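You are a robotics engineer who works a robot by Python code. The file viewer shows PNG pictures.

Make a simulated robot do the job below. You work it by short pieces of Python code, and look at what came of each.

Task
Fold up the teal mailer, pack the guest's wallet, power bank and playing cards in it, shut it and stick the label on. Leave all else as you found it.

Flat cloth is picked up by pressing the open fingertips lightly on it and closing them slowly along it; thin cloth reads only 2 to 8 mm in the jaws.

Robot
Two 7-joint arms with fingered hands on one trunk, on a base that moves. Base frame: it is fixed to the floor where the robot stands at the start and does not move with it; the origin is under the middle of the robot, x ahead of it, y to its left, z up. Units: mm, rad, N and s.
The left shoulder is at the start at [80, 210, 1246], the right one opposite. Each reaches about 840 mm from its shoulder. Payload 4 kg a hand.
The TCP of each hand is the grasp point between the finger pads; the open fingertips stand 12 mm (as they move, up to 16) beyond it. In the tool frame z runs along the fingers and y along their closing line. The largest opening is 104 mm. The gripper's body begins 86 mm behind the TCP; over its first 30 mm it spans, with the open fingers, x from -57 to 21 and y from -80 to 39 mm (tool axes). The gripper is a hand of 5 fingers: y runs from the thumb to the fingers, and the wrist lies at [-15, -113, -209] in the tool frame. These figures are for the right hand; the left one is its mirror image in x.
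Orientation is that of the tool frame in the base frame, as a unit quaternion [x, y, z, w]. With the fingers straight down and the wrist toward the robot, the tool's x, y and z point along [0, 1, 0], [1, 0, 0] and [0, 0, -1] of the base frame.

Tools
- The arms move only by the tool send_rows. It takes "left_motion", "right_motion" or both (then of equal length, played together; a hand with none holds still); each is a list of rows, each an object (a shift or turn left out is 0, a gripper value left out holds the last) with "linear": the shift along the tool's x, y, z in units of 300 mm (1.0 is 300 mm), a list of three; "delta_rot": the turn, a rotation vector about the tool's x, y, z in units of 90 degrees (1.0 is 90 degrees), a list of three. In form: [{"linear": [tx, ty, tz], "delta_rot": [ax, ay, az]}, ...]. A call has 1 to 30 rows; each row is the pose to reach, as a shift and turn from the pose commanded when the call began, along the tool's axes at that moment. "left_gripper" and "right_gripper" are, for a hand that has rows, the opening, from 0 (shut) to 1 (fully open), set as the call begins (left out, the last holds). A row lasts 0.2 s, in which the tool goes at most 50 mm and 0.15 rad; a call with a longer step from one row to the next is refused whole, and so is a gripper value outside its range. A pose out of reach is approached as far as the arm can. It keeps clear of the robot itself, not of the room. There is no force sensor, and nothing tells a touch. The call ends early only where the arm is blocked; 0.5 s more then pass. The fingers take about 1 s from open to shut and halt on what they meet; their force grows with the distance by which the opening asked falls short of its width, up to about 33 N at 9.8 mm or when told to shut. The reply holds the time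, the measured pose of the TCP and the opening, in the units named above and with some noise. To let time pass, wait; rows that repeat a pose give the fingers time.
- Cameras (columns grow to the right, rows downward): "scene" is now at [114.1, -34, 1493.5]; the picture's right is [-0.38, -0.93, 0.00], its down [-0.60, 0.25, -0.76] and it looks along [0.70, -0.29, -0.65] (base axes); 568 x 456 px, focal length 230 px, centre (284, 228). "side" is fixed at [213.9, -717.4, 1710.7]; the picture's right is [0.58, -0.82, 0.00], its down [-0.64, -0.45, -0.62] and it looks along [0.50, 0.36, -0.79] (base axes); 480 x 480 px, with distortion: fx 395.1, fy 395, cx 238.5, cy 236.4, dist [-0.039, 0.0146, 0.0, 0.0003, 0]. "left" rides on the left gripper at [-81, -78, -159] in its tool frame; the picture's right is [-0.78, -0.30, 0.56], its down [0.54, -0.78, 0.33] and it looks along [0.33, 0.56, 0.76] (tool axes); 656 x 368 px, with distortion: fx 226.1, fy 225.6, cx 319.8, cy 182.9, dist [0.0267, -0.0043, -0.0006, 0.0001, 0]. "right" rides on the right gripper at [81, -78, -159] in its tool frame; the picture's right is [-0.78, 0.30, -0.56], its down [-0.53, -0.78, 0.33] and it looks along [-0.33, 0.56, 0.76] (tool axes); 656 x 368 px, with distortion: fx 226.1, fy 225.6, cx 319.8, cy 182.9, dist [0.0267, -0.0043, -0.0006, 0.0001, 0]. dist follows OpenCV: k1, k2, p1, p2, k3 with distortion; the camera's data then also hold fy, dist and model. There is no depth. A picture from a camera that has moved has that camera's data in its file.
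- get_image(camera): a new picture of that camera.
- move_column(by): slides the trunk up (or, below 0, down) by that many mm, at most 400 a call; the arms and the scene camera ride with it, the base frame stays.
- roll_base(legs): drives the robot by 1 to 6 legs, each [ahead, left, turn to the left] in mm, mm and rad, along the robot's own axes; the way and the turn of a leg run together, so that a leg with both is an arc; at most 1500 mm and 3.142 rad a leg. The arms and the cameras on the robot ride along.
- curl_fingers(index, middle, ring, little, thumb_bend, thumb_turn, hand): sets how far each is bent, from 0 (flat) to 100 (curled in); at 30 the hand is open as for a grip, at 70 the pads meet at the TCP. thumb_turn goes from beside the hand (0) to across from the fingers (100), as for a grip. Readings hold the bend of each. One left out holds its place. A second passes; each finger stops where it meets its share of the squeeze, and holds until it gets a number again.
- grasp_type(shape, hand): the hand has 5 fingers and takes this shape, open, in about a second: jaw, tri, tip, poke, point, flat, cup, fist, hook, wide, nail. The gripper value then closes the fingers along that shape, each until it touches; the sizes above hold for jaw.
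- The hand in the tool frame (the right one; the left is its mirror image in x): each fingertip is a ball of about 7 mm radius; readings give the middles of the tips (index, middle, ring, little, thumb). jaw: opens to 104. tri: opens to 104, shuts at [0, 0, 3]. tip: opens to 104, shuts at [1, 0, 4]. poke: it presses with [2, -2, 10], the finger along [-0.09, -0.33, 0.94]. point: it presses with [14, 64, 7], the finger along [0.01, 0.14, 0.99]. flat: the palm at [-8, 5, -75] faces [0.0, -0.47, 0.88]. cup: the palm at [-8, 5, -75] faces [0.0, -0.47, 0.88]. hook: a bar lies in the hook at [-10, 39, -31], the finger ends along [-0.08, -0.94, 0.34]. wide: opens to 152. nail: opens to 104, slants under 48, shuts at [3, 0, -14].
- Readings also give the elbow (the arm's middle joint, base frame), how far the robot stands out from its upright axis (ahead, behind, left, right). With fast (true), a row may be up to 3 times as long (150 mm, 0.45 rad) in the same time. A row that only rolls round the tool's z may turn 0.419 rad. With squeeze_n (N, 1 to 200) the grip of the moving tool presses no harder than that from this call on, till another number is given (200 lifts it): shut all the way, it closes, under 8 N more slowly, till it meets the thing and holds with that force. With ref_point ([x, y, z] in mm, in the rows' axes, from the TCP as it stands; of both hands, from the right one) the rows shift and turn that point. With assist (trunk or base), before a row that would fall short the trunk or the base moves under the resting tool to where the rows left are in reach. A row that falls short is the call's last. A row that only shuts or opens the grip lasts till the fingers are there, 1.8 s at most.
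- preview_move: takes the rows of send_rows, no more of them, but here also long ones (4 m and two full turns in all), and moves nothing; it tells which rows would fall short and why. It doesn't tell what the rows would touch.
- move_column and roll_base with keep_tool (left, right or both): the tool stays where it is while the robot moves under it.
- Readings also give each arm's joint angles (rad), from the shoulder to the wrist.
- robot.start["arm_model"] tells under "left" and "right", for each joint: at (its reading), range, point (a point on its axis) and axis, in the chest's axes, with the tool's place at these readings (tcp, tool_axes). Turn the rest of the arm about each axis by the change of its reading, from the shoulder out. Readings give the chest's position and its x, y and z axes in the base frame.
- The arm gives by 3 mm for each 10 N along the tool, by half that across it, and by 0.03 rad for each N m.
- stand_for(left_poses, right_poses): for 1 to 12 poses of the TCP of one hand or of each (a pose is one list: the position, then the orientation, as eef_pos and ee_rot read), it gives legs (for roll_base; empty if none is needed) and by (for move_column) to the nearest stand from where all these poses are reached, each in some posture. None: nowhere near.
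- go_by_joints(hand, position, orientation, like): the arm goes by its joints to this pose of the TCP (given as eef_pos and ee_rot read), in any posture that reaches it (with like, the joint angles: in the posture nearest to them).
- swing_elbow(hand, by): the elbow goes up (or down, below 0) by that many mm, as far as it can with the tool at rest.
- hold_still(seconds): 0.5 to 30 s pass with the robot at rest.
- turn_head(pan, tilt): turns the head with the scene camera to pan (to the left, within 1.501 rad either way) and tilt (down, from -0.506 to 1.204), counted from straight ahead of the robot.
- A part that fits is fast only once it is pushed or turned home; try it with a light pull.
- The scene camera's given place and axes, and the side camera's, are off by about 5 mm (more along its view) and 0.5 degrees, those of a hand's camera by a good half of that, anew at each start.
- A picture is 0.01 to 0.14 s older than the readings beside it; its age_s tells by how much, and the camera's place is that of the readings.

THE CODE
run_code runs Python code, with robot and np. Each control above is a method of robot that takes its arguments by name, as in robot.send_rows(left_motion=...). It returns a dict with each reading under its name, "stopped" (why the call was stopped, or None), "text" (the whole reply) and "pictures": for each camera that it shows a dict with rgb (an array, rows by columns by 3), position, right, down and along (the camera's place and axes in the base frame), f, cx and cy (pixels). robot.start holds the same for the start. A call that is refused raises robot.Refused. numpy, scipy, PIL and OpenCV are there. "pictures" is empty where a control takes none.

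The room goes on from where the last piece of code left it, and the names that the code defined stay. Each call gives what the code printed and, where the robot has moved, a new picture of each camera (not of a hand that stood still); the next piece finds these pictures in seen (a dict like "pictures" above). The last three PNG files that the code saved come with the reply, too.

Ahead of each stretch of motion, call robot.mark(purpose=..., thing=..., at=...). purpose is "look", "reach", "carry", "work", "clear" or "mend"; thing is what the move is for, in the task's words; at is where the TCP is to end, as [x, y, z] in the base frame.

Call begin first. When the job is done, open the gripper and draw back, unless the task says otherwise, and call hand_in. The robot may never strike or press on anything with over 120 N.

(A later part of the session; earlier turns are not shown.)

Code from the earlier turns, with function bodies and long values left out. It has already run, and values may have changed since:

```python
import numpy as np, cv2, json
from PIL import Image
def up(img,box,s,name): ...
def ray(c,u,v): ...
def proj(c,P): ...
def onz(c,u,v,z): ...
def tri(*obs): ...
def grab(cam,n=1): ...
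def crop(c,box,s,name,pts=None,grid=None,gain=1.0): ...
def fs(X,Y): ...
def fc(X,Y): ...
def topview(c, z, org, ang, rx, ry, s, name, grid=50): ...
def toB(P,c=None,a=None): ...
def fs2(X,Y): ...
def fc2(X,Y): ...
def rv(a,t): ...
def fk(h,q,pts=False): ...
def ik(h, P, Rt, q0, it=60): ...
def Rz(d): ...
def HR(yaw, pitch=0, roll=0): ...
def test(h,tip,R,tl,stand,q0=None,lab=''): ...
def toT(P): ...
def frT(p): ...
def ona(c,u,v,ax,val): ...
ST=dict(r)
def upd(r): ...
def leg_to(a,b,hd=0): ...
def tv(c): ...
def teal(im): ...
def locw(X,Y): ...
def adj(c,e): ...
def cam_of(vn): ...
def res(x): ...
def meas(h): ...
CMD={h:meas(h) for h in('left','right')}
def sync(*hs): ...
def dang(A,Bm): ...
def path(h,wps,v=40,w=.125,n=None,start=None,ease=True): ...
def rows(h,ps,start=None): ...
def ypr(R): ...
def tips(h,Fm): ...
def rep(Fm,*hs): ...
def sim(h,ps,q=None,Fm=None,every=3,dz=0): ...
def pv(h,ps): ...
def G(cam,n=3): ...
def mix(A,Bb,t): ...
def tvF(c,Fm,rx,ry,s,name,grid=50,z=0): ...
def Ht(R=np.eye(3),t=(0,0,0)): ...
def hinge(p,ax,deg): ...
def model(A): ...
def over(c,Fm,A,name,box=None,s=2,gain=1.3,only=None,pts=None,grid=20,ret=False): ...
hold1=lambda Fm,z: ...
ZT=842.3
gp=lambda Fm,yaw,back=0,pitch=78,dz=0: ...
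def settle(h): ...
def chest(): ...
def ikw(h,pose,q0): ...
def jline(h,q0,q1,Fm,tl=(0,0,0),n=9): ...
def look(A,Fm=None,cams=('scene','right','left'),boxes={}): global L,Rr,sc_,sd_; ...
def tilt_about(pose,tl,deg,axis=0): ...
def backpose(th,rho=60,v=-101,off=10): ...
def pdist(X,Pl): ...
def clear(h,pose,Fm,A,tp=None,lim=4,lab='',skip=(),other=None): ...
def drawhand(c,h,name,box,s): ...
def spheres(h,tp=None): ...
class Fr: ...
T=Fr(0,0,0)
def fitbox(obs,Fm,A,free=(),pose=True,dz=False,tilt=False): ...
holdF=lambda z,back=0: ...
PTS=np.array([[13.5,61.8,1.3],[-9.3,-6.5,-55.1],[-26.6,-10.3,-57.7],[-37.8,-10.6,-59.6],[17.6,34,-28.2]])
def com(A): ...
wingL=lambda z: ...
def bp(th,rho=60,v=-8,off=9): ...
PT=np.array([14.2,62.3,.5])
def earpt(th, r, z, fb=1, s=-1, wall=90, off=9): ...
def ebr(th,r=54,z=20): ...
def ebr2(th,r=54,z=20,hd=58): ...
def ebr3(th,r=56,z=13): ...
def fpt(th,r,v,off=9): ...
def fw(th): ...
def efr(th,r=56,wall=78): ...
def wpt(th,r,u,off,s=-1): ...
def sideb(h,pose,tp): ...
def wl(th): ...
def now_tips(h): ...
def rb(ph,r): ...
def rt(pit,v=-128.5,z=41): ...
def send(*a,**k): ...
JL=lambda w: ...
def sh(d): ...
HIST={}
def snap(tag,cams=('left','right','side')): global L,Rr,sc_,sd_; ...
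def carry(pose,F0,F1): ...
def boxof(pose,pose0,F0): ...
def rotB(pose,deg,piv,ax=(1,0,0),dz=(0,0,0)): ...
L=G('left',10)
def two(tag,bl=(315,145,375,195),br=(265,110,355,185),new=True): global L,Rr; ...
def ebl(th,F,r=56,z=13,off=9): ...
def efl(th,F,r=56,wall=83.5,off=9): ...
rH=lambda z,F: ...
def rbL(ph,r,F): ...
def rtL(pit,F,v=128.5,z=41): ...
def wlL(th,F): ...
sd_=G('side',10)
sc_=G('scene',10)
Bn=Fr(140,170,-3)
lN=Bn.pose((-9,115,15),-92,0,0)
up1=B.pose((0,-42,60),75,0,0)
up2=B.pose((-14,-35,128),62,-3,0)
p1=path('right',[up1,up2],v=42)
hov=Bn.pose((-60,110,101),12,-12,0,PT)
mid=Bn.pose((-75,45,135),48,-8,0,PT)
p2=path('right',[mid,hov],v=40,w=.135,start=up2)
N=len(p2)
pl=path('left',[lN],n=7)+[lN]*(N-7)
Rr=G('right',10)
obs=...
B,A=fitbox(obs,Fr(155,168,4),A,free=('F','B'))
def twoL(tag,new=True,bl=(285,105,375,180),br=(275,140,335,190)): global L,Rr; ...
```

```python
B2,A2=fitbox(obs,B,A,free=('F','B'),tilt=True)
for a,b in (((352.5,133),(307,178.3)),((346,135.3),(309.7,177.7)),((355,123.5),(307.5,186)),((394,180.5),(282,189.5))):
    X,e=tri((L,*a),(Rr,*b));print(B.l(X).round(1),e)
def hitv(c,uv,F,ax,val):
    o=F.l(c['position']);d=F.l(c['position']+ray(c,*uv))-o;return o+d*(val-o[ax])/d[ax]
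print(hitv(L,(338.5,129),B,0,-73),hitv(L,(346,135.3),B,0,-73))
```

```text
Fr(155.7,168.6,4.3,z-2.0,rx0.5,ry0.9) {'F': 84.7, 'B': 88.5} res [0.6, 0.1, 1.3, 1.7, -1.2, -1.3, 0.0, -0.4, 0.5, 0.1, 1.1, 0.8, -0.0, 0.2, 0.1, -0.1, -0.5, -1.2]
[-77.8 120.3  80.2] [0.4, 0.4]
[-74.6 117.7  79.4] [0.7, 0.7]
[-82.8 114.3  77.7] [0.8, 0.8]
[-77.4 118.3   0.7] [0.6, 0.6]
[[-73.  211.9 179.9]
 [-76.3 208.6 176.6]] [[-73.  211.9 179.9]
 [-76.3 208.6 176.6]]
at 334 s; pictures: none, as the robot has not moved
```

```python
j3=B.pose((-60,110.8,93),12,-12,0,PT);j4=B.pose((-62,110.4,72),12,-12,0,PT)
clear('right',j3,B,A,PTS,other=(CMD['left'],None))
robot.mark(purpose='work',thing='tabs of the left side wall',at=j4[0].tolist())
send(right=path('right',[j3],n=2,ease=False)+path('right',[j4],n=4,start=j3,ease=False))
rep(B)
Image.fromarray(twoL('Lpress')).save('a.png')
```

```text
{'idxD:other palm': 19}
left tcp [ -9.1 117.4  17. ] ypr [-99.2   0.1   0. ] dev [ 1.5 -1.2  2. ] 0.002 w 9.0 [67.0, 69.0, 70.0, 70.0, 68.0, 100.0] 
   tips [[-14.7, 106.6, 13.3], [0.7, 104.6, 13.9], [16.7, 105.9, 18.9], [31.1, 100.6, 30.3], [-8.1, 122.8, 16.1]] 
   q [0.209, 0.75, -0.197, 1.023, 0.799, -1.805, -1.562] elbow [-130.2  383.8  149.3]
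right tcp [-117.9   84.8   97.2] ypr [12.3 -9.   0.9] dev [ 0.7  0.9 11.7] 0.055 w 96.1 [29.0, 100.0, 100.0, 100.0, 99.0, 87.0] 
   tips [[-61.0, 111.4, 88.2], [-114.0, 74.8, 154.4], [-111.3, 58.9, 159.1], [-108.7, 47.3, 164.5], [-87.4, 109.4, 119.4]] 
   q [-0.218, 0.815, -0.869, 1.569, 0.283, -1.749, 0.853] elbow [-102.1  -47.9  166.1]
at 335 s; pictures: scene, right, side, a.png
```

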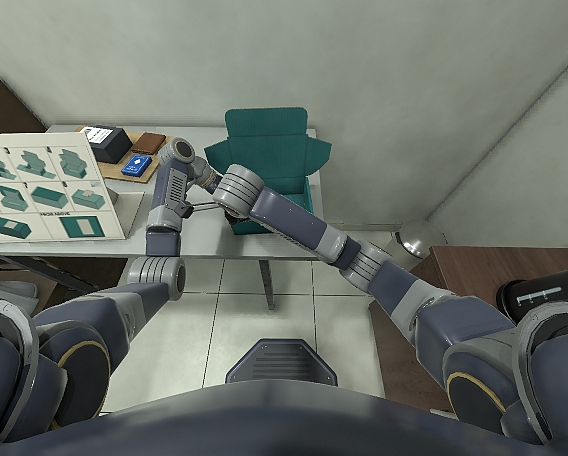

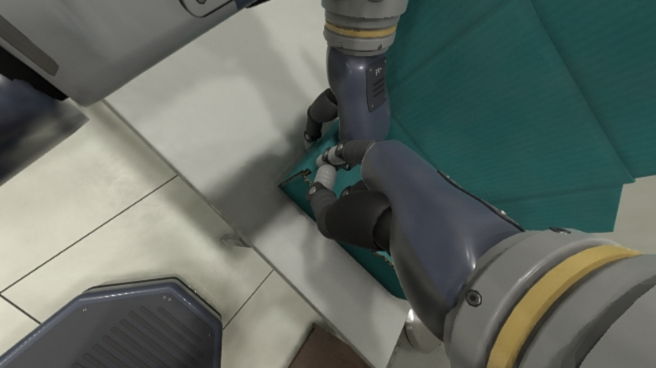

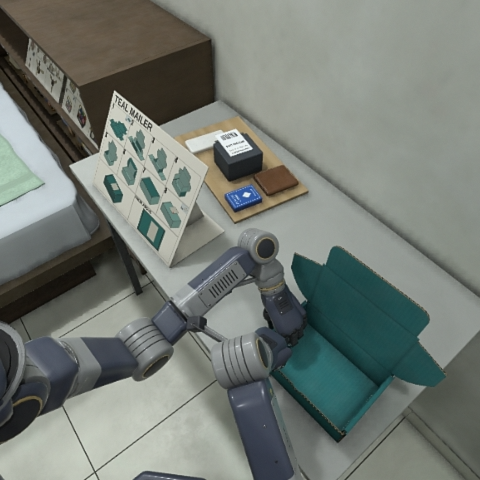

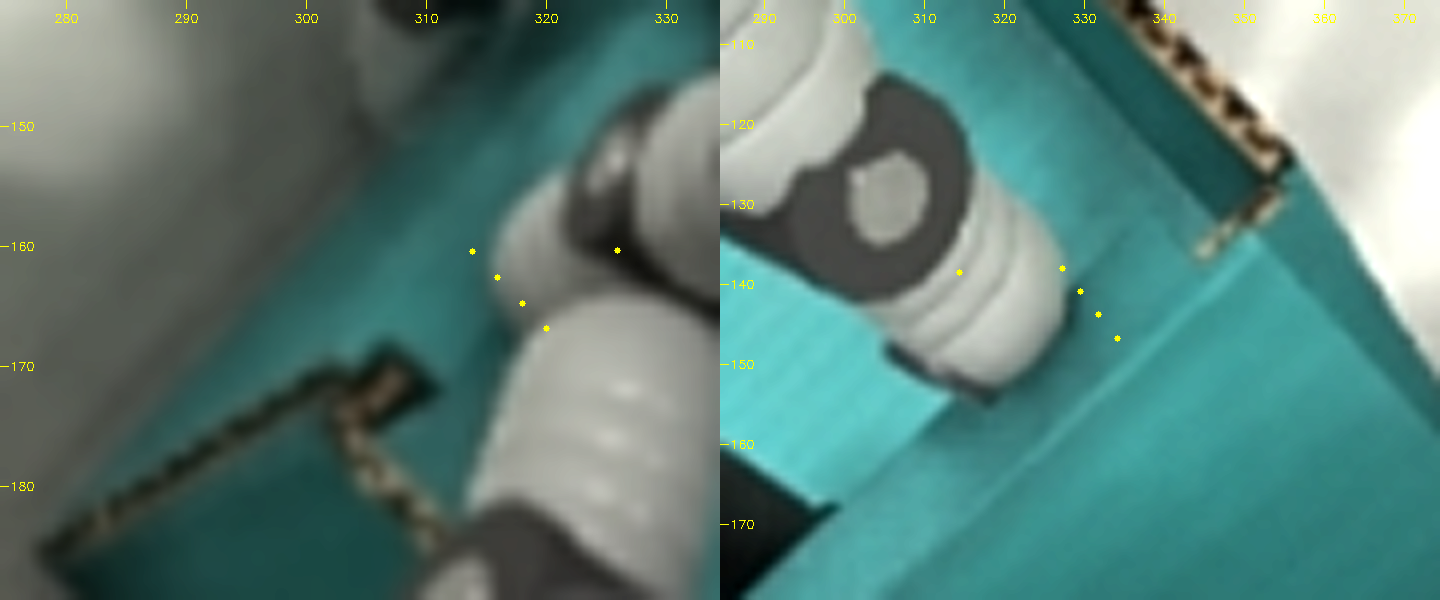

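```python
j4b=B.pose((-62,110.6,69.5),12,-12,0,PT)
send(left=[CMD['left']]*3,right=[j4b]*3,lg=14/104)
rep(B);i1=twoL('Leased')
send(left=[CMD['left']]*4,lg=0,squeeze_n=20)
rep(B);i2=twoL('Lresq')
Image.fromarray(np.vstack([i1,i2])).save('a.png')
```

```text
left tcp [-11.3 118.   15. ] ypr [-99.3   0.1   0. ] dev [-0.8 -0.6  0. ] 0.002 w 15.2 [64.0, 67.0, 69.0, 69.0, 65.0, 100.0] 
   tips [[-17.8, 103.8, 11.0], [-2.8, 104.2, 11.9], [13.9, 102.2, 16.3], [27.9, 99.9, 27.9], [-9.1, 128.2, 14.0]] 
   q [0.209, 0.747, -0.199, 1.026, 0.798, -1.805, -1.56] elbow [-127.4  388.1  147.4]
right tcp [-117.1   85.    93.6] ypr [12.5 -8.9  1. ] dev [ 1.4  1.  10.6] 0.057 w 96.1 [29.0, 100.0, 100.0, 100.0, 99.0, 87.0] 
   tips [[-60.3, 113.1, 83.8], [-113.2, 74.9, 150.8], [-110.6, 59.0, 155.5], [-107.9, 47.4, 160.8], [-86.7, 109.7, 115.8]] 
   q [-0.216, 0.808, -0.873, 1.571, 0.276, -1.738, 0.855] elbow [-102.3  -46.3  164.5]
left tcp [-10.6 116.6  15.7] ypr [-99.3   0.1   0. ] dev [-0.1 -2.   0.7] 0.002 w 10.1 [67.0, 69.0, 70.0, 70.0, 67.0, 100.0] 
   tips [[-19.0, 105.0, 12.7], [-1.8, 104.7, 12.6], [13.9, 105.5, 15.7], [29.3, 100.7, 27.8], [-10.0, 124.1, 15.0]] 
   q [0.208, 0.747, -0.197, 1.026, 0.798, -1.803, -1.56] elbow [-130.4  385.4  150. ]
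right tcp [-117.3   85.1   93.7] ypr [12.7 -8.8  1.1] dev [ 1.2  1.  10.7] 0.060 w 0.0 [28.0, 100.0, 100.0, 100.0, 99.0, 87.0] 
   tips [[-60.5, 113.3, 84.0], [-113.5, 74.9, 150.8], [-110.8, 59.0, 155.5], [-108.1, 47.4, 160.8], [-87.0, 109.8, 116.0]] 
   q [-0.216, 0.808, -0.873, 1.573, 0.278, -1.738, 0.853] elbow [-102.3  -46.3  164.5]
at 337 s; pictures: scene, right, side, a.png
```

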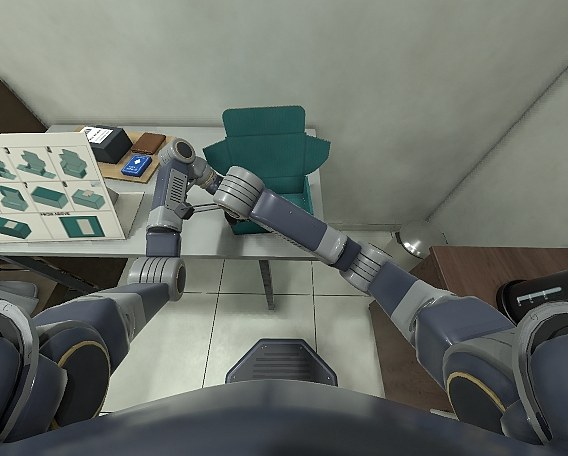

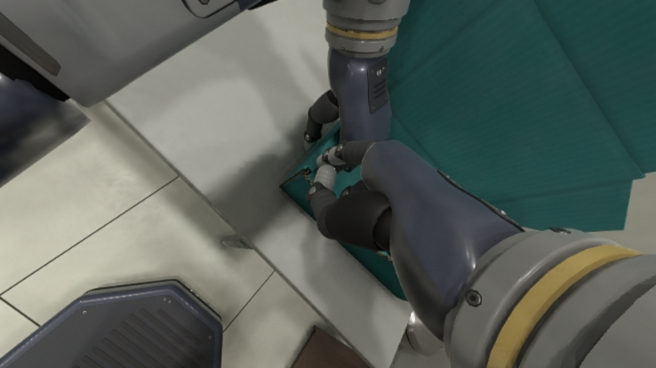

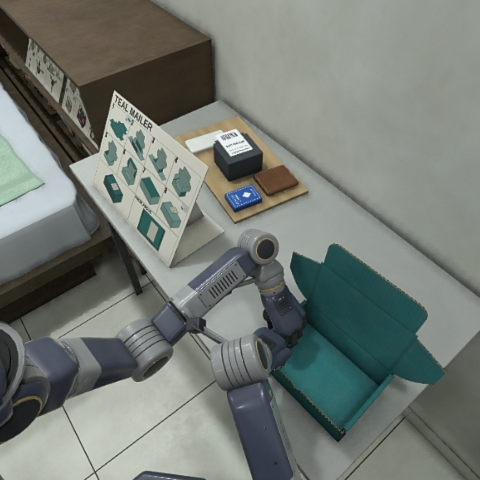

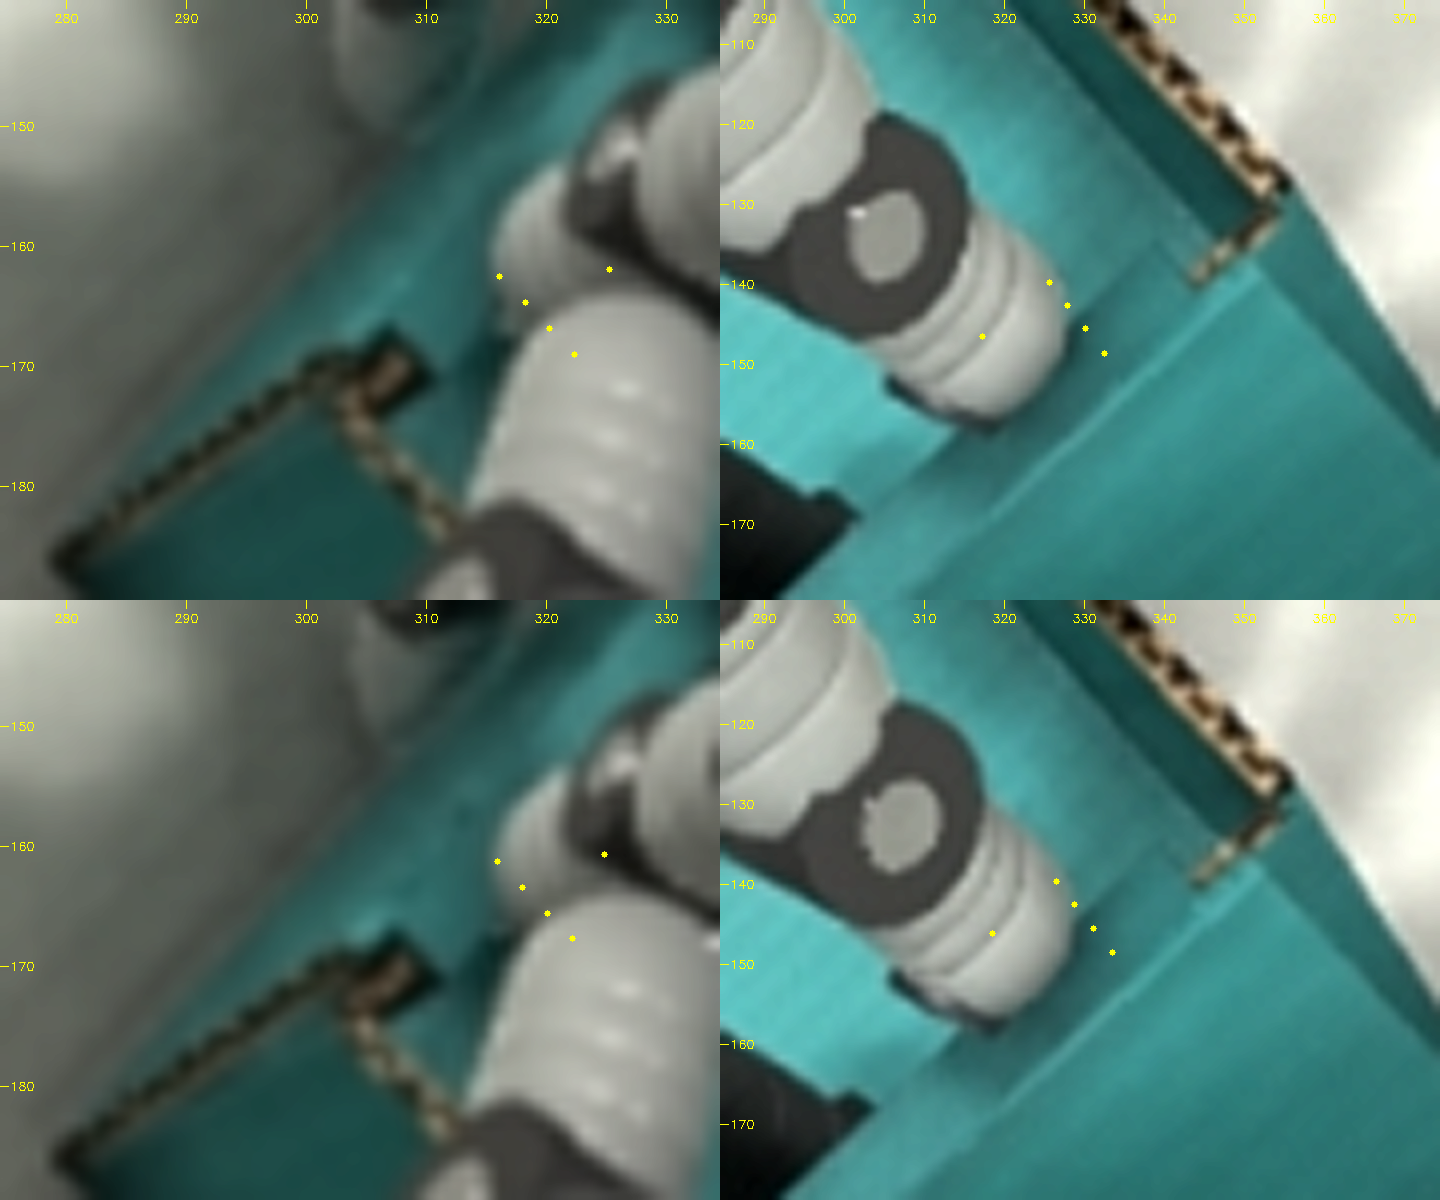

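```python
j5=B.pose((-60,110.6,93),12,-12,0,PT);j6=B.pose((-62,50,135),28,-8,0,PT)
pr=path('right',[j5],n=3,ease=False)+path('right',[j6],start=j5,v=30)
robot.mark(purpose='clear',thing='left side wall of the teal mailer',at=j6[0].tolist())
send(right=pr)
send(left=[CMD['left']]*2,lg=26/104,squeeze_n=200)
rep(B)
A.update(oL=89,sL=90,iL=90)
snap('Ltest');Rr=G('right',10)
over(Rr,B,A,'a.png',box=(230,90,380,240),s=6.5,grid=10,gain=1.6)
over(L,B,A,'b.png',box=(200,10,450,240),s=4,grid=10,gain=1.5)
```

```text
left tcp [-10.4 117.4  16.4] ypr [-99.3   0.1  -0.1] dev [ 0.1 -1.2  1.4] 0.003 w 27.5 [60.0, 60.0, 60.0, 60.0, 59.0, 100.0] 
   tips [[-19.6, 98.7, 12.6], [-2.3, 96.1, 12.3], [13.8, 92.6, 16.5], [26.9, 89.2, 28.1], [-7.4, 138.1, 13.4]] 
   q [0.209, 0.74, -0.197, 1.047, 0.798, -1.812, -1.552] elbow [-130.9  385.8  148.1]
right tcp [-109.3    8.6  143.1] ypr [28.1 -8.3 -0.1] dev [ 0.5  0.1 -1.1] 0.005 w 96.0 [29.0, 100.0, 100.0, 100.0, 99.0, 87.0] 
   tips [[-61.6, 49.9, 134.6], [-103.9, 0.6, 200.5], [-97.1, -14.0, 205.5], [-91.6, -24.4, 211.0], [-87.0, 40.8, 165.4]] 
   q [0.04, 0.829, -0.831, 1.778, 0.492, -1.808, 0.461] elbow [ -99.2 -100.3  167.7]
at 341 s; pictures: scene, right, left, side, a.png, b.png
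```

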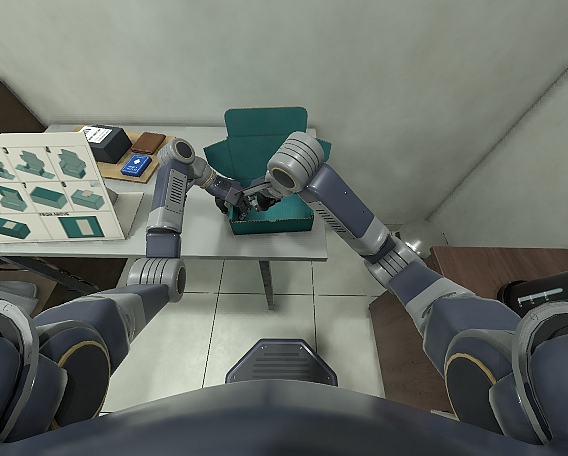

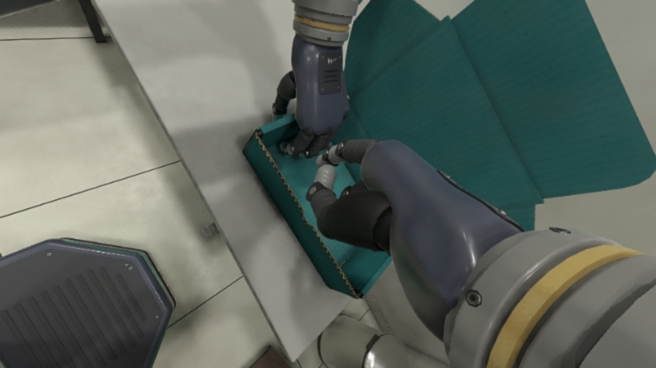

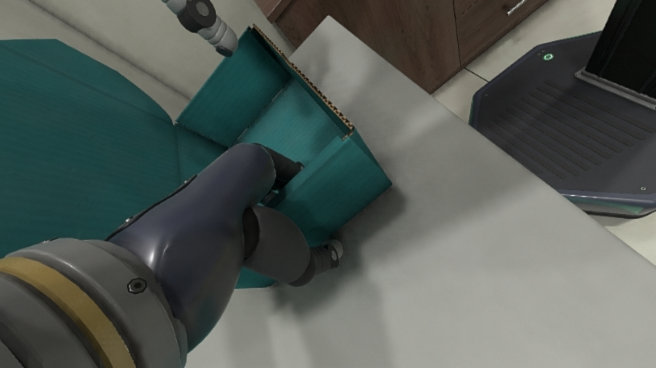

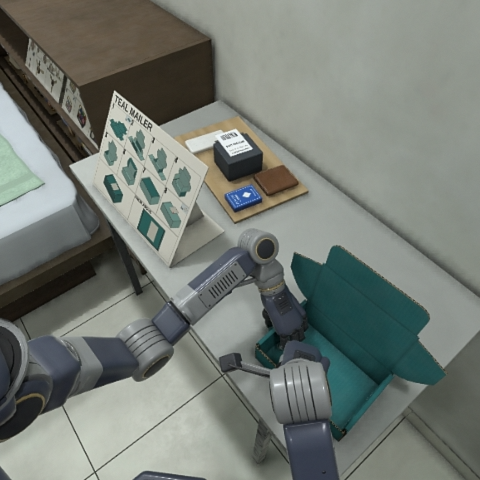

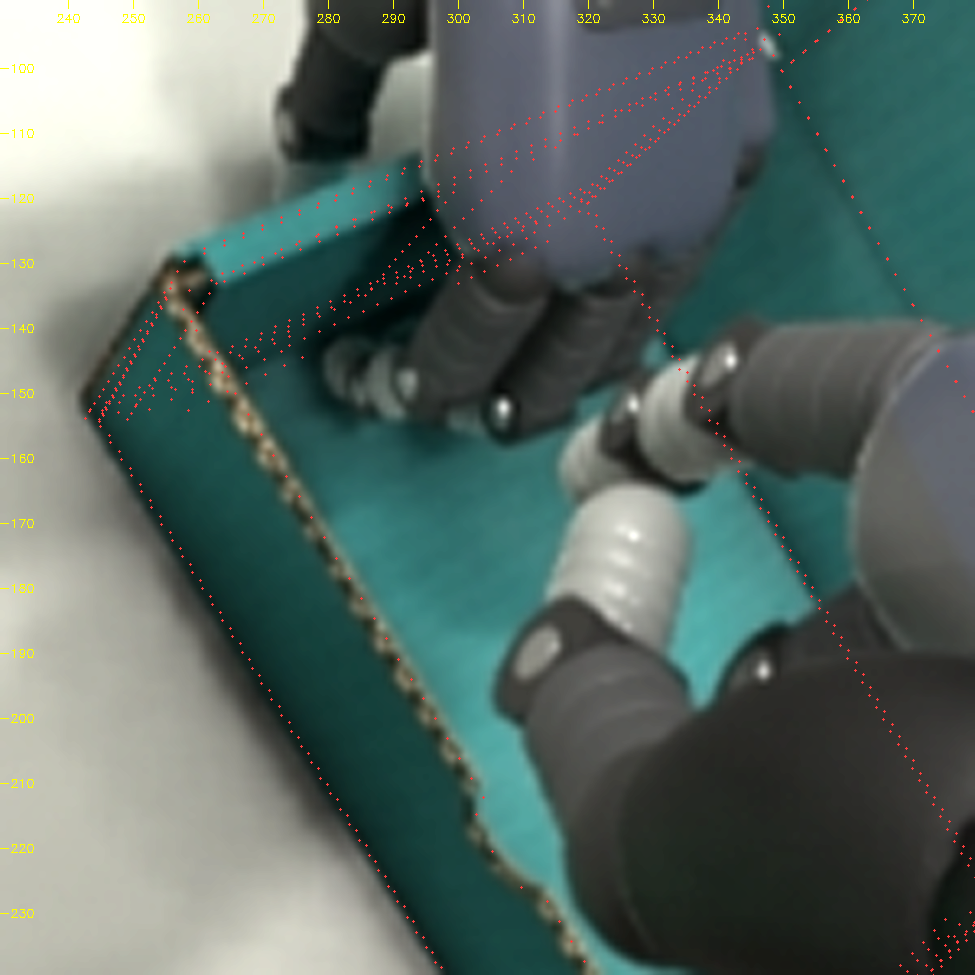

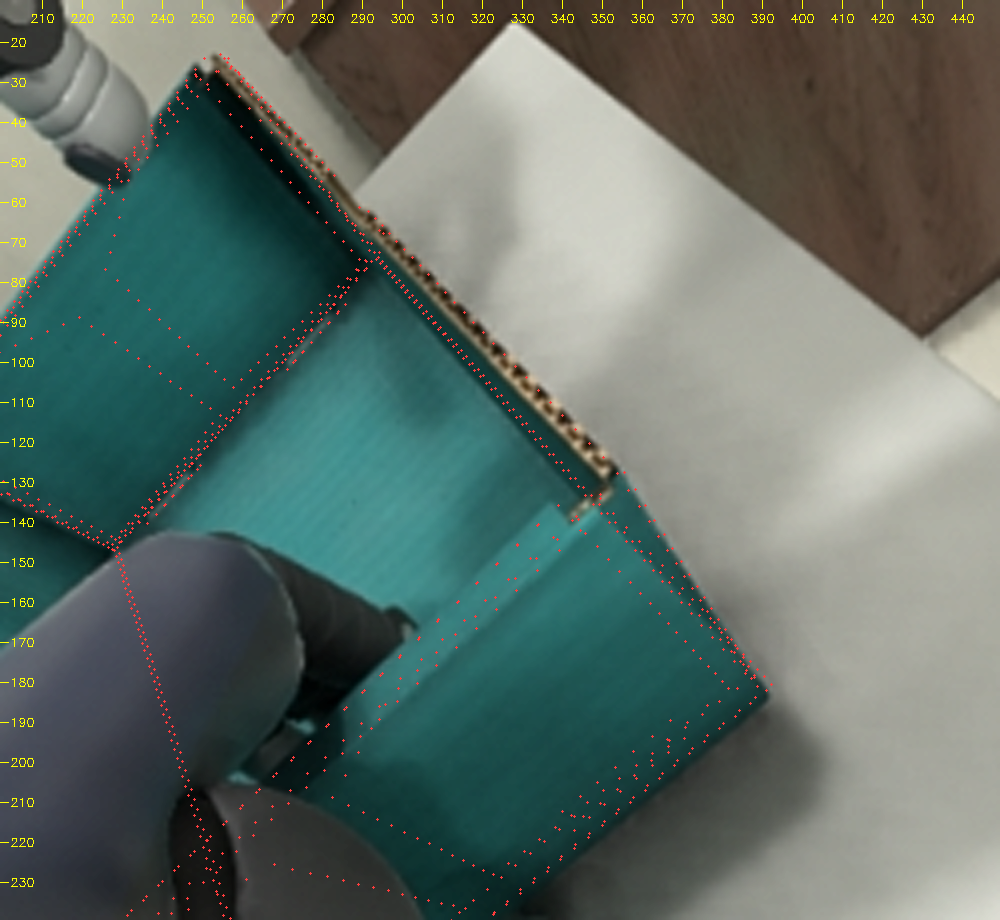

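```python
c=HIST['turned2']['right']
for zz in (200,240,280):
    print(zz,[T.l(onz(sc_ if False else HIST['goods']['scene'],*p,zz)).round().tolist()[:2] for p in ((259,338),(303,338),(225,378),(337,378))],'| R',[T.l(onz(c,*p,zz)).round().tolist()[:2] for p in ((165,182),(228,163),(82,158),(45,88),(125,91),(188,90),(108,57))])
```

```text
200 [[-141.0, 244.0], [-138.0, 27.0], [-308.0, 387.0], [-302.0, -122.0]] | R [[-165.0, 40.0], [-170.0, 249.0], [-293.0, -107.0], [-512.0, -111.0], [-493.0, 55.0], [-486.0, 241.0], [-619.0, 56.0]]
240 [[-146.0, 241.0], [-143.0, 30.0], [-308.0, 379.0], [-301.0, -114.0]] | R [[-152.0, 34.0], [-157.0, 232.0], [-274.0, -106.0], [-482.0, -110.0], [-464.0, 48.0], [-457.0, 224.0], [-584.0, 49.0]]
280 [[-151.0, 237.0], [-148.0, 34.0], [-307.0, 371.0], [-301.0, -106.0]] | R [[-139.0, 28.0], [-144.0, 216.0], [-255.0, -105.0], [-452.0, -109.0], [-435.0, 41.0], [-429.0, 208.0], [-549.0, 42.0]]
at 341 s; pictures: none, as the robot has not moved
```

```python
CARD=np.array([[52,609,-3],[30,1033,-3],[178,1036,259],[200,618,259.]])
def obox(c,l,w,z0,z1,hd): return dict(c=np.array(c,float),h=np.array([l/2,w/2,(z1-z0)/2]),z=(z0+z1)/2,R=Rz(hd))
OB=dict(printer=obox((430,800),110,113,5,84,-13),label=obox((431,826),76,113,84,87,-11),cards=obox((342,665),90,63,8,33,-9),wallet=obox((474,667),103,89,8,26,-12),pb=obox((420,956),140,65,8,24,-10),
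 tray=obox((442,818),258,440,-3,8,-9),wall=obox((680,600),100,2000,-800,1500,0),stand=obox((150,822),190,425,-3,4,0),table=obox((307,590),614,1180,-28,-3,0))
def bdist(X,o):
    d=np.abs((X-np.r_[o['c'],o['z']])@o['R'])-o['h'];return np.linalg.norm(np.maximum(d,0),axis=1)+np.minimum(d.max(1),0)
def chestAt(a,b,hd,z): return T.w([a,b,z-ZT]),T.R@Rz(hd)
def room(h,pose,J,tp,lim,skip=()):
    C,Rd,nm=spheres(h,tp);X=T.l(pose[0]+C@pose[1].T)
    t=np.linspace(0,1,8)[:,None];X=np.vstack([X,J[1]+(J[3]-J[1])*t,J[3]+(J[5]-J[3])*t]);Rd=np.r_[Rd,[58]*8,np.linspace(58,46,8)];nm=nm+['upper']*8+['fore']*8;out={}
    D={k:bdist(X,o) for k,o in OB.items() if k not in skip};D['card']=pdist(X,CARD)
    for k,d in D.items():
        d=d-Rd
        for j in np.where(d<(lim if k not in('card','wall') else 45))[0]: out[nm[j]+':'+k]=min(out.get(nm[j]+':'+k,99),round(float(d[j])))
    return out
def simS(h,ps,st,q=None,tp=None,lim=8,every=3,skip=()):
    C,Ax=chestAt(*st) if st else chest();q=np.array(ST[h+'_joint angles']) if q is None else q
    for i,(P,R) in enumerate(ps):
        q,e,er,J=ik(h,Ax.T@(P-C),Ax.T@R,q,80);W=T.l(J@Ax.T+C);o=room(h,(P,R),W,tp,lim,skip)
        if i%every==0 or i==len(ps)-1 or e>3 or o: print(i,'e%.0f'%e,np.round(q,2).tolist(),'el',W[3].round(),'wr',W[5].round(),o)
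    return q
def JR(w): return JL(w)*[-1,1,1]
S1=(-95,690,0,1224+150)
lt=T.pose((300,935,335),-75,0,0);lh=T.pose((415,975,130),-100,0,6);lg_=T.pose((412,957,19),-100,0,6)
q0=np.array([.3,.8,-.6,1.6,.9,-1.7,-.8])
q=simS('left',path('left',[lh,lg_],start=lt),S1,q0,JL(84),skip=('pb',))
rt_=T.pose((290,570,335),0,0,0);rh=T.pose((470,668,130),-12,0,0);rg_=T.pose((474,667,17),-12,0,0)
q=simS('right',path('right',[rh,rg_],start=rt_),S1,np.array([.1,.7,-.3,1.8,.2,-1.8,0]),JR(118)+[0,0,-5],skip=('wallet',))
```

```text
0 e0 [0.97, 0.83, -0.71, 1.73, 1.37, -1.98, -0.91] el [  91. 1082.  318.] wr [ 305. 1056.  527.] {}
2 e0 [0.91, 0.84, -0.78, 1.42, 1.29, -1.86, -1.29] el [ 104. 1078.  321.] wr [ 369. 1076.  463.] {'fore:card': 42}
3 e0 [0.87, 0.85, -0.8, 1.26, 1.28, -1.8, -1.47] el [ 112. 1075.  324.] wr [ 393. 1082.  430.] {'upper:card': 41, 'fore:card': 36}
4 e0 [0.83, 0.86, -0.83, 1.12, 1.26, -1.74, -1.63] el [ 120. 1071.  326.] wr [ 412. 1087.  395.] {'upper:card': 36, 'fore:card': 29}
5 e0 [0.79, 0.86, -0.85, 0.99, 1.26, -1.69, -1.79] el [ 126. 1066.  326.] wr [ 424. 1088.  360.] {'upper:card': 30, 'fore:card': 22}
6 e0 [0.76, 0.84, -0.86, 0.88, 1.25, -1.63, -1.91] el [ 129. 1059.  322.] wr [ 428. 1087.  324.] {'upper:card': 24, 'fore:card': 12}
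7 e0 [0.72, 0.82, -0.87, 0.77, 1.24, -1.55, -1.99] el [ 131. 1050.  317.] wr [ 428. 1083.  286.] {'upper:card': 17, 'fore:card': 0}
8 e0 [0.66, 0.8, -0.87, 0.65, 1.24, -1.47, -2.07] el [ 136. 1039.  313.] wr [ 427. 1074.  247.] {'upper:card': 10, 'fore:card': -12}
9 e0 [0.63, 0.79, -0.86, 0.59, 1.25, -1.43, -2.11] el [ 138. 1033.  311.] wr [ 425. 1070.  229.] {'idxD:tray': 0, 'midD:tray': 1, 'ringD:tray': 6, 'thD:tray': 1, 'upper:card': 7, 'fore:card': -17}
0 e0 [-0.86, 0.53, 0.54, 2.22, -0.49, -1.98, -0.05] el [ 64. 592. 265.] wr [197. 568. 534.] {}
3 e0 [-0.87, 0.55, 0.55, 1.77, -0.51, -1.6, 0.21] el [ 67. 597. 268.] wr [291. 630. 465.] {'fore:card': 40}
4 e0 [-0.86, 0.57, 0.55, 1.63, -0.53, -1.49, 0.29] el [ 70. 599. 270.] wr [315. 646. 439.] {'fore:card': 28}
5 e0 [-0.85, 0.58, 0.55, 1.5, -0.55, -1.38, 0.36] el [ 73. 600. 272.] wr [334. 659. 410.] {'fore:card': 18}
6 e0 [-0.84, 0.58, 0.55, 1.38, -0.58, -1.29, 0.44] el [ 75. 600. 272.] wr [347. 669. 381.] {'fore:card': 6}
7 e0 [-0.83, 0.58, 0.56, 1.28, -0.61, -1.2, 0.52] el [ 75. 598. 271.] wr [355. 675. 351.] {'fore:card': -8}
8 e0 [-0.83, 0.56, 0.56, 1.19, -0.62, -1.12, 0.58] el [ 73. 594. 268.] wr [357. 677. 318.] {'fore:card': -23}
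9 e0 [-0.81, 0.54, 0.56, 1.09, -0.64, -1.01, 0.63] el [ 72. 589. 266.] wr [359. 677. 283.] {'fore:card': -39}
10 e0 [-0.78, 0.54, 0.56, 0.96, -0.68, -0.9, 0.7] el [ 74. 586. 266.] wr [360. 677. 244.] {'fore:card': -53}
11 e0 [-0.77, 0.54, 0.56, 0.9, -0.71, -0.85, 0.74] el [ 76. 585. 266.] wr [360. 676. 226.] {'idxD:tray': 4, 'midD:tray': 2, 'ringD:tray': 6, 'thD:tray': 4, 'fore:card': -51}
at 341 s; pictures: none, as the robot has not moved
```

```python
def swing(h,pose,st,q,dz):
    C,Ax=chestAt(*st) if st else chest();P=Ax.T@(pose[0]-C);Rt=Ax.T@pose[1];q,e,er,J=ik(h,P,Rt,q,100);z0=J[3][2];sgn=1 if h=='left' else -1
    for k in range(200):
        p,R,J,A_=fk(h,q,True);Jm=np.vstack([np.cross(A_,p-J).T/300,A_.T]);n=np.linalg.svd(Jm)[2][-1]
        d=fk(h,q+1e-3*n,True)[2][3]-J[3]
        ax=J[5]-J[1];out=np.cross([0,0,1],ax)*sgn
        if (d@out if (J[3]-J[1])@out<20 else d[2])<0: n=-n
        q2,e,er,J=ik(h,P,Rt,q+.03*n,30)
        if e>1: break
        q=q2
        if J[3][2]-z0>=dz: break
    return q
S1=(-15,570,0,1224+190)
lh=T.pose((405,975,140),-100,0,8);lg_=T.pose((410,957,19),-100,0,8)
q0=np.array([.9,.8,-.6,1.2,1.2,-1.7,-1.2])
print('left default');q=simS('left',path('left',[lg_],start=lh),S1,q0,JL(84),skip=('pb',),every=9)
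q=swing('left',lh,S1,q0,60);print('left swung');q=simS('left',path('left',[lg_],start=lh),S1,q,JL(84),skip=('pb',),every=9)
rh=T.pose((470,668,130),-12,0,0);rg_=T.pose((474,667,17),-12,0,0)
print('wallet');q=simS('right',path('right',[rg_],start=rh),S1,np.array([.0,.8,-.6,1.4,.3,-1.7,0.4]),JR(118)+[0,0,-5],skip=('wallet','cards'),every=9)
print('cards');q=simS('right',path('right',[T.pose((342,665,20),81,0,0)],start=T.pose((342,660,130),81,0,0)),S1,np.array([.0,.8,-.6,1.4,.9,-1.7,-0.9]),JR(80),skip=('cards',),every=9)
print('box');simS('left',[B.pose((0,62,130),-90,0,0),B.pose((0,62,12),-90,0,0)],S1,np.array([-.9,.8,-.6,1.2,.3,-1.7,0]),JL(70),every=1)
simS('right',[B.pose((0,-50,130),90,0,0),B.pose((0,-50,12),90,0,0)],S1,np.array([1.2,.4,-.3,1.8,.9,-1.7,-1.9]),JR(70),every=1)
```

```text
left default
0 e0 [1.08, 0.74, -0.8, 0.91, 1.1, -1.78, -2.23] el [140. 957. 341.] wr [ 411. 1087.  333.] {'upper:card': 32, 'fore:card': 23}
1 e0 [1.05, 0.72, -0.81, 0.82, 1.09, -1.71, -2.29] el [144. 952. 338.] wr [ 413. 1082.  302.] {'upper:card': 29, 'fore:card': 17}
2 e0 [1.01, 0.72, -0.81, 0.71, 1.09, -1.63, -2.35] el [151. 947. 337.] wr [ 414. 1078.  272.] {'upper:card': 25, 'fore:card': 12}
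3 e0 [0.95, 0.73, -0.8, 0.57, 1.11, -1.55, -2.42] el [162. 943. 339.] wr [ 415. 1073.  242.] {'upper:card': 23, 'fore:card': 10}
4 e0 [0.91, 0.74, -0.79, 0.5, 1.12, -1.51, -2.46] el [169. 941. 340.] wr [ 416. 1071.  228.] {'idxD:tray': 0, 'midD:tray': 1, 'ringD:tray': 7, 'thD:tray': 1, 'upper:card': 23, 'fore:card': 12}
left swung
0 e0 [1.23, 0.96, -1.42, 0.91, 1.62, -1.54, -2.18] el [ 126. 1018.  398.] wr [ 411. 1087.  333.] {}
3 e0 [1.04, 0.87, -1.4, 0.57, 1.63, -1.4, -2.39] el [160. 986. 375.] wr [ 415. 1073.  242.] {'fore:card': 39}
4 e0 [1.0, 0.86, -1.38, 0.5, 1.65, -1.38, -2.44] el [168. 979. 372.] wr [ 416. 1071.  228.] {'idxD:tray': 0, 'midD:tray': 1, 'ringD:tray': 7, 'thD:tray': 1, 'fore:card': 38}
wallet
0 e0 [-0.42, 0.6, -0.74, 1.04, -0.23, -1.34, 1.35] el [213. 413. 317.] wr [357. 677. 319.] {}
3 e0 [-0.53, 0.63, -0.76, 0.66, -0.25, -1.05, 1.53] el [213. 432. 322.] wr [360. 676. 226.] {'idxD:tray': 4, 'midD:tray': 2, 'ringD:tray': 6, 'thD:tray': 4}
cards
0 e0 [-0.0, 0.23, -0.72, 1.47, 0.59, -1.16, -0.77] el [118. 348. 277.] wr [339. 546. 319.] {'cam:card': 33}
1 e0 [-0.01, 0.22, -0.73, 1.36, 0.61, -1.05, -0.83] el [115. 348. 276.] wr [339. 548. 282.] {'cam:card': 35}
3 e0 [-0.05, 0.24, -0.74, 1.16, 0.68, -0.88, -0.92] el [120. 350. 277.] wr [339. 551. 229.] {'idxD:tray': 2, 'midD:tray': 0, 'ringD:tray': 4, 'thD:tray': 2}
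box
0 e0 [-1.04, 0.64, -0.59, 1.02, 0.31, -0.92, 0.05] el [156. 644. 321.] wr [158. 344. 339.] {'upper:card': 16, 'fore:card': 16}
1 e0 [-1.17, 0.67, -0.6, 0.53, 0.41, -0.5, -0.03] el [142. 625. 327.] wr [158. 344. 221.] {'idxD:table': 5, 'midD:table': 4, 'ringD:table': 8, 'thD:table': 5, 'upper:card': 30, 'fore:card': 27}
0 e34 [1.84, 0.72, -1.27, 1.16, 1.13, -1.98, -2.33] el [ -7. 179. 343.] wr [221. -17. 323.] {}
1 e0 [1.83, 0.48, -1.06, 0.96, 0.75, -1.81, -2.63] el [ 13. 241. 301.] wr [183.   6. 221.] {'idxD:table': 4, 'midD:table': 3, 'ringD:table': 7, 'thD:table': 4}
at 341 s; pictures: none, as the robot has not moved
```

```python
S1=(-10,615,0,1224+195)
lh=T.pose((405,975,140),-100,0,7);lg_=T.pose((412,957,20),-100,0,7)
print('left default');q=simS('left',path('left',[lg_],start=lh),S1,q0,JL(84),skip=('pb','tray'),every=9)
q=swing('left',lh,S1,q0,70);print('left swung');q=simS('left',path('left',[lg_],start=lh),S1,q,JL(84),skip=('pb','tray'),every=9)
print('wallet');q=simS('right',path('right',[rg_],start=rh),S1,np.array([.0,.8,-.6,1.4,.3,-1.7,0.4]),JR(118)+[0,0,-5],skip=('wallet','tray'),every=9)
for hd in (88,-65):
    w1=T.pose((440,600,120),-12+hd*.1,0,0);w2=T.pose((190,430,150),hd*.55,0,0);w3=B.pose((-8,20,135),hd*.95,0,0);w4=B.pose((0,0,95),hd,0,0);w5=B.pose((0,0,12),hd,0,0)
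    ps=path('right',[rh,w1,w2,w3,w4,w5],start=rg_);print('place',hd,len(ps));simS('right',ps,S1,q,JR(104),skip=('wallet','tray','table'),every=3)
    for p in ps[-12:]: clear('right',p,B,A,JR(112),lim=6)
```

```text
left default
0 e0 [1.08, 0.64, -0.82, 1.06, 1.06, -1.78, -2.12] el [134. 981. 328.] wr [ 415. 1086.  333.] {'upper:card': 24, 'fore:card': 12}
1 e0 [1.05, 0.62, -0.83, 0.97, 1.05, -1.7, -2.18] el [136. 976. 325.] wr [ 417. 1082.  303.] {'upper:card': 21, 'fore:card': 6}
2 e0 [1.01, 0.62, -0.84, 0.87, 1.05, -1.62, -2.23] el [142. 972. 325.] wr [ 419. 1077.  273.] {'upper:card': 17, 'fore:card': 1}
3 e0 [0.96, 0.62, -0.83, 0.74, 1.07, -1.54, -2.3] el [151. 969. 326.] wr [ 420. 1073.  243.] {'upper:card': 14, 'fore:card': -2}
4 e0 [0.93, 0.63, -0.83, 0.68, 1.08, -1.5, -2.33] el [156. 967. 327.] wr [ 421. 1071.  230.] {'upper:card': 13, 'fore:card': -2}
left swung
0 e0 [1.26, 0.93, -1.51, 1.06, 1.63, -1.47, -2.05] el [ 123. 1061.  397.] wr [ 415. 1086.  333.] {}
2 e0 [1.16, 0.86, -1.51, 0.87, 1.61, -1.37, -2.17] el [ 140. 1041.  379.] wr [ 419. 1077.  273.] {'fore:card': 45}
3 e0 [1.09, 0.82, -1.5, 0.74, 1.63, -1.33, -2.25] el [ 152. 1029.  372.] wr [ 420. 1073.  243.] {'fore:card': 36}
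4 e0 [1.05, 0.81, -1.48, 0.68, 1.64, -1.31, -2.29] el [ 159. 1023.  369.] wr [ 421. 1071.  230.] {'fore:card': 34}
wallet
0 e0 [-0.27, 0.48, -0.76, 1.2, -0.28, -1.33, 1.26] el [192. 426. 304.] wr [357. 677. 319.] {}
3 e0 [-0.35, 0.5, -0.78, 0.85, -0.32, -1.06, 1.44] el [196. 438. 307.] wr [360. 676. 226.] {}
place 88 25
0 e0 [-0.31, 0.48, -0.78, 0.98, -0.31, -1.15, 1.37] el [193. 431. 305.] wr [360. 677. 258.] {}
3 e0 [-0.23, 0.46, -0.77, 1.29, -0.28, -1.36, 1.19] el [188. 419. 302.] wr [353. 668. 338.] {}
6 e0 [0.23, -0.05, -0.75, 1.72, -0.32, -1.1, 0.48] el [ 37. 399. 278.] wr [295. 545. 331.] {}
8 e0 [0.28, -0.38, -0.5, 1.96, -0.09, -0.98, -0.15] el [-58. 432. 305.] wr [237. 481. 340.] {'cam:card': 40}
9 e0 [0.22, -0.51, -0.33, 2.06, 0.09, -0.97, -0.42] el [-93. 436. 324.] wr [207. 452. 345.] {}
12 e0 [-0.01, -0.8, 0.2, 2.21, 0.7, -1.05, -1.07] el [-160.  407.  381.] wr [137. 366. 358.] {}
15 e0 [-0.25, -0.85, 0.72, 2.09, 1.18, -1.34, -1.54] el [-164.  361.  390.] wr [119. 263. 358.] {}
18 e0 [-0.65, -0.85, 1.23, 1.72, 1.4, -1.65, -1.94] el [-126.  281.  384.] wr [132. 130. 352.] {}
21 e0 [-1.04, -0.89, 1.38, 1.3, 1.42, -1.68, -2.29] el [-68. 214. 390.] wr [174.  55. 310.] {}
24 e0 [-1.17, -0.77, 1.37, 0.97, 1.38, -1.52, -2.47] el [-32. 218. 365.] wr [175.  55. 221.] {}
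 {}
 {}
 {}
 {'litP:fL': 2, 'litD:fL': 2}
 {}
 {}
 {}
 {}
 {}
 {}
 {}
 {'idxD:base': 0, 'midD:base': -1, 'ringD:base': 3, 'thD:base': 0}
place -65 25
0 e0 [-0.31, 0.48, -0.78, 0.98, -0.31, -1.15, 1.37] el [193. 431. 305.] wr [360. 677. 258.] {}
3 e0 [-0.25, 0.47, -0.76, 1.27, -0.29, -1.4, 1.24] el [191. 424. 304.] wr [354. 674. 338.] {}
6 e0 [0.01, 0.09, -0.76, 1.62, -0.52, -1.41, 1.15] el [ 82. 392. 277.] wr [295. 597. 331.] {}
9 e0 [0.06, -0.39, -0.65, 1.96, -0.79, -1.31, 1.07] el [-61. 401. 305.] wr [198. 549. 345.] {}
10 e0 [0.02, -0.55, -0.58, 2.05, -0.86, -1.25, 1.1] el [-103.  399.  330.] wr [164. 534. 350.] {'cam:card': 40}
11 e0 [-0.02, -0.7, -0.52, 2.12, -0.91, -1.18, 1.15] el [-138.  392.  358.] wr [134. 519. 355.] {'cam:card': 39}
12 e0 [-0.06, -0.83, -0.45, 2.18, -0.94, -1.12, 1.21] el [-165.  383.  388.] wr [109. 503. 358.] {}
15 e0 [-0.15, -1.1, -0.13, 2.26, -0.83, -0.91, 1.36] el [-205.  362.  459.] wr [ 69. 433. 358.] {}
18 e0 [0.43, -0.94, 0.37, 2.19, 0.16, -0.66, 0.25] el [-160.  518.  415.] wr [ 61. 324. 352.] {}
21 e0 [0.35, -0.65, 0.55, 1.94, 0.16, -0.75, 0.28] el [-112.  482.  348.] wr [ 87. 259. 310.] {}
24 e0 [0.36, -0.55, 0.48, 1.62, 0.07, -0.5, 0.3] el [-90. 476. 331.] wr [ 88. 260. 221.] {}
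 {'litD:fL': 3}
 {'midD:fL': 0}
 {'idxD:fL': 1}
 {}
 {}
 {}
 {}
 {}
 {}
 {}
 {}
 {'idxD:base': 0, 'midD:base': -1, 'ringD:base': 3, 'thD:base': 0, 'midD:table': 3}
at 341 s; pictures: none, as the robot has not moved
```

```python
import inspect
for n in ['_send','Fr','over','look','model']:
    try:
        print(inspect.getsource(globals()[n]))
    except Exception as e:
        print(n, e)
snap('resume',('left','right','side','scene'))
from PIL import Image
Image.fromarray(sd_['rgb']).resize((1200,1200),Image.BICUBIC).save('a_side.png')
Image.fromarray(sc_['rgb']).resize((1420,1140),Image.BICUBIC).save('a_scene.png')
Image.fromarray(np.vstack([L['rgb'],Rr['rgb']])).resize((1312,1472),Image.BICUBIC).save('a_hands.png')
```

```text
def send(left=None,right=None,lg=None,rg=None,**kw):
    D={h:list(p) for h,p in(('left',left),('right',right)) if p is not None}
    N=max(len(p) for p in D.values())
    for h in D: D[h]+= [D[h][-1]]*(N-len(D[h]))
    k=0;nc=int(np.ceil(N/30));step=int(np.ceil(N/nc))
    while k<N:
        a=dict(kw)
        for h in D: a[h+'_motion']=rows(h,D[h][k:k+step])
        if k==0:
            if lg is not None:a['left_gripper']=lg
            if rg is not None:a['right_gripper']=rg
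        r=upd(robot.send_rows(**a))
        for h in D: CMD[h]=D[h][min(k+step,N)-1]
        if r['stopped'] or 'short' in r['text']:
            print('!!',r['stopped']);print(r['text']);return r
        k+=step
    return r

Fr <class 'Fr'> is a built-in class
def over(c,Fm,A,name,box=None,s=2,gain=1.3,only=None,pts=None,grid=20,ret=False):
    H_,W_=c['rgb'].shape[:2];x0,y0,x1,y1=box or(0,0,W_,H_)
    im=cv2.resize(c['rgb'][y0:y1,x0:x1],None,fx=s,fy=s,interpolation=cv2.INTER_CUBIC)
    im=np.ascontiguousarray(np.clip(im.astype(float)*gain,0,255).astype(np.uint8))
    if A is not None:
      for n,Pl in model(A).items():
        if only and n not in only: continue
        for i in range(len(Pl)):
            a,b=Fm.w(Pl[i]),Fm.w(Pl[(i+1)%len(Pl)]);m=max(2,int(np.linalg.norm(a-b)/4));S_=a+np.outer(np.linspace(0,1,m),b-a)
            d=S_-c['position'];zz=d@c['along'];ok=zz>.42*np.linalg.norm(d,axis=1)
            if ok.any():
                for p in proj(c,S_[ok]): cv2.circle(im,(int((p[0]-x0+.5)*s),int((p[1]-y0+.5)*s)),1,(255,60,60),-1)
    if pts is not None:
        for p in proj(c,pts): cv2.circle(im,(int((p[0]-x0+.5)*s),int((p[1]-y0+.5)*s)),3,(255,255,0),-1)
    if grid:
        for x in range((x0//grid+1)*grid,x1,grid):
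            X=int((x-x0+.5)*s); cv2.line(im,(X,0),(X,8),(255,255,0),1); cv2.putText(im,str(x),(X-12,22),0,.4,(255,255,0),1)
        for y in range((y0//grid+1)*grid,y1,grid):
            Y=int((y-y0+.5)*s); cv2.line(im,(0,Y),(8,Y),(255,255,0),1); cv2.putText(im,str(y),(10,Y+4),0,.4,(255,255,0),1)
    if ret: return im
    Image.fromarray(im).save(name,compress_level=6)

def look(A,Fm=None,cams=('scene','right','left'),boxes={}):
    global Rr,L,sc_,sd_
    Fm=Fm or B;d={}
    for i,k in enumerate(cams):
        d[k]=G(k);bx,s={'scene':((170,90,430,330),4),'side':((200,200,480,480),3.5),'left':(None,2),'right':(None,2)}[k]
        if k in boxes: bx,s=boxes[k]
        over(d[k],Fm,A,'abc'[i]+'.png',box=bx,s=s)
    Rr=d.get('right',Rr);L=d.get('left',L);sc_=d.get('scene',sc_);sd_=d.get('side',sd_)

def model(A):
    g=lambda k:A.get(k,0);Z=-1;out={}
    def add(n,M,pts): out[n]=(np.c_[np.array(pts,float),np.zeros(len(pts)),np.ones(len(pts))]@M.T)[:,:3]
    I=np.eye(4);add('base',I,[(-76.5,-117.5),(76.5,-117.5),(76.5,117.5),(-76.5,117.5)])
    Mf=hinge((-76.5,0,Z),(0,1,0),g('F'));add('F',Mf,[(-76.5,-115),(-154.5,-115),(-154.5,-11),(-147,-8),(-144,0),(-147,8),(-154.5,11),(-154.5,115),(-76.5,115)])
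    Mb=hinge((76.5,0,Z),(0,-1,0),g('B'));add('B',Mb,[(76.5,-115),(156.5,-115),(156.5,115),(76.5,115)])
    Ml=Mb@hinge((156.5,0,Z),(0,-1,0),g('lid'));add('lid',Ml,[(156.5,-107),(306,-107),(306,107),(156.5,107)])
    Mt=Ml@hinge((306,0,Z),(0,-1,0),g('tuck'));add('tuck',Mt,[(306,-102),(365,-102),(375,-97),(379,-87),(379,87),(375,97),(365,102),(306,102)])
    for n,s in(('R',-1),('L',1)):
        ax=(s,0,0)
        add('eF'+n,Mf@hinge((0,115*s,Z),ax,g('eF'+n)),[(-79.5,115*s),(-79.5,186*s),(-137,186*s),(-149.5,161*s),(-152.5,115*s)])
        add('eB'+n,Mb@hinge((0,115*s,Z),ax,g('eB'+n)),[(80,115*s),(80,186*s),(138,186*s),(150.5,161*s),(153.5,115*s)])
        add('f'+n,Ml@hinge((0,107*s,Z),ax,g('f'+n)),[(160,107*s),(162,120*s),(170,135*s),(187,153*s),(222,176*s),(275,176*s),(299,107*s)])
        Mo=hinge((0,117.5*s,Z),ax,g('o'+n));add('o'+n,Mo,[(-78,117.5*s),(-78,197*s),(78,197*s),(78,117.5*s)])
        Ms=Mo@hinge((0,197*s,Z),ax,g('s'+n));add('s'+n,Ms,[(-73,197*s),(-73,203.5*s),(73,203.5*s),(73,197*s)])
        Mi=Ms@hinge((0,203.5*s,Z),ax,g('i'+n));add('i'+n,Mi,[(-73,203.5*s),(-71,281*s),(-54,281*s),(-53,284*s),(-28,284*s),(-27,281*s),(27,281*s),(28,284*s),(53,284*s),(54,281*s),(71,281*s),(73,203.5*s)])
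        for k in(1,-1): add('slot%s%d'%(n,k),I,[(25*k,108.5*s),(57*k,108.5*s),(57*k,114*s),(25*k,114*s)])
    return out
at 341 s; pictures: a_side.png, a_scene.png, a_hands.png
```

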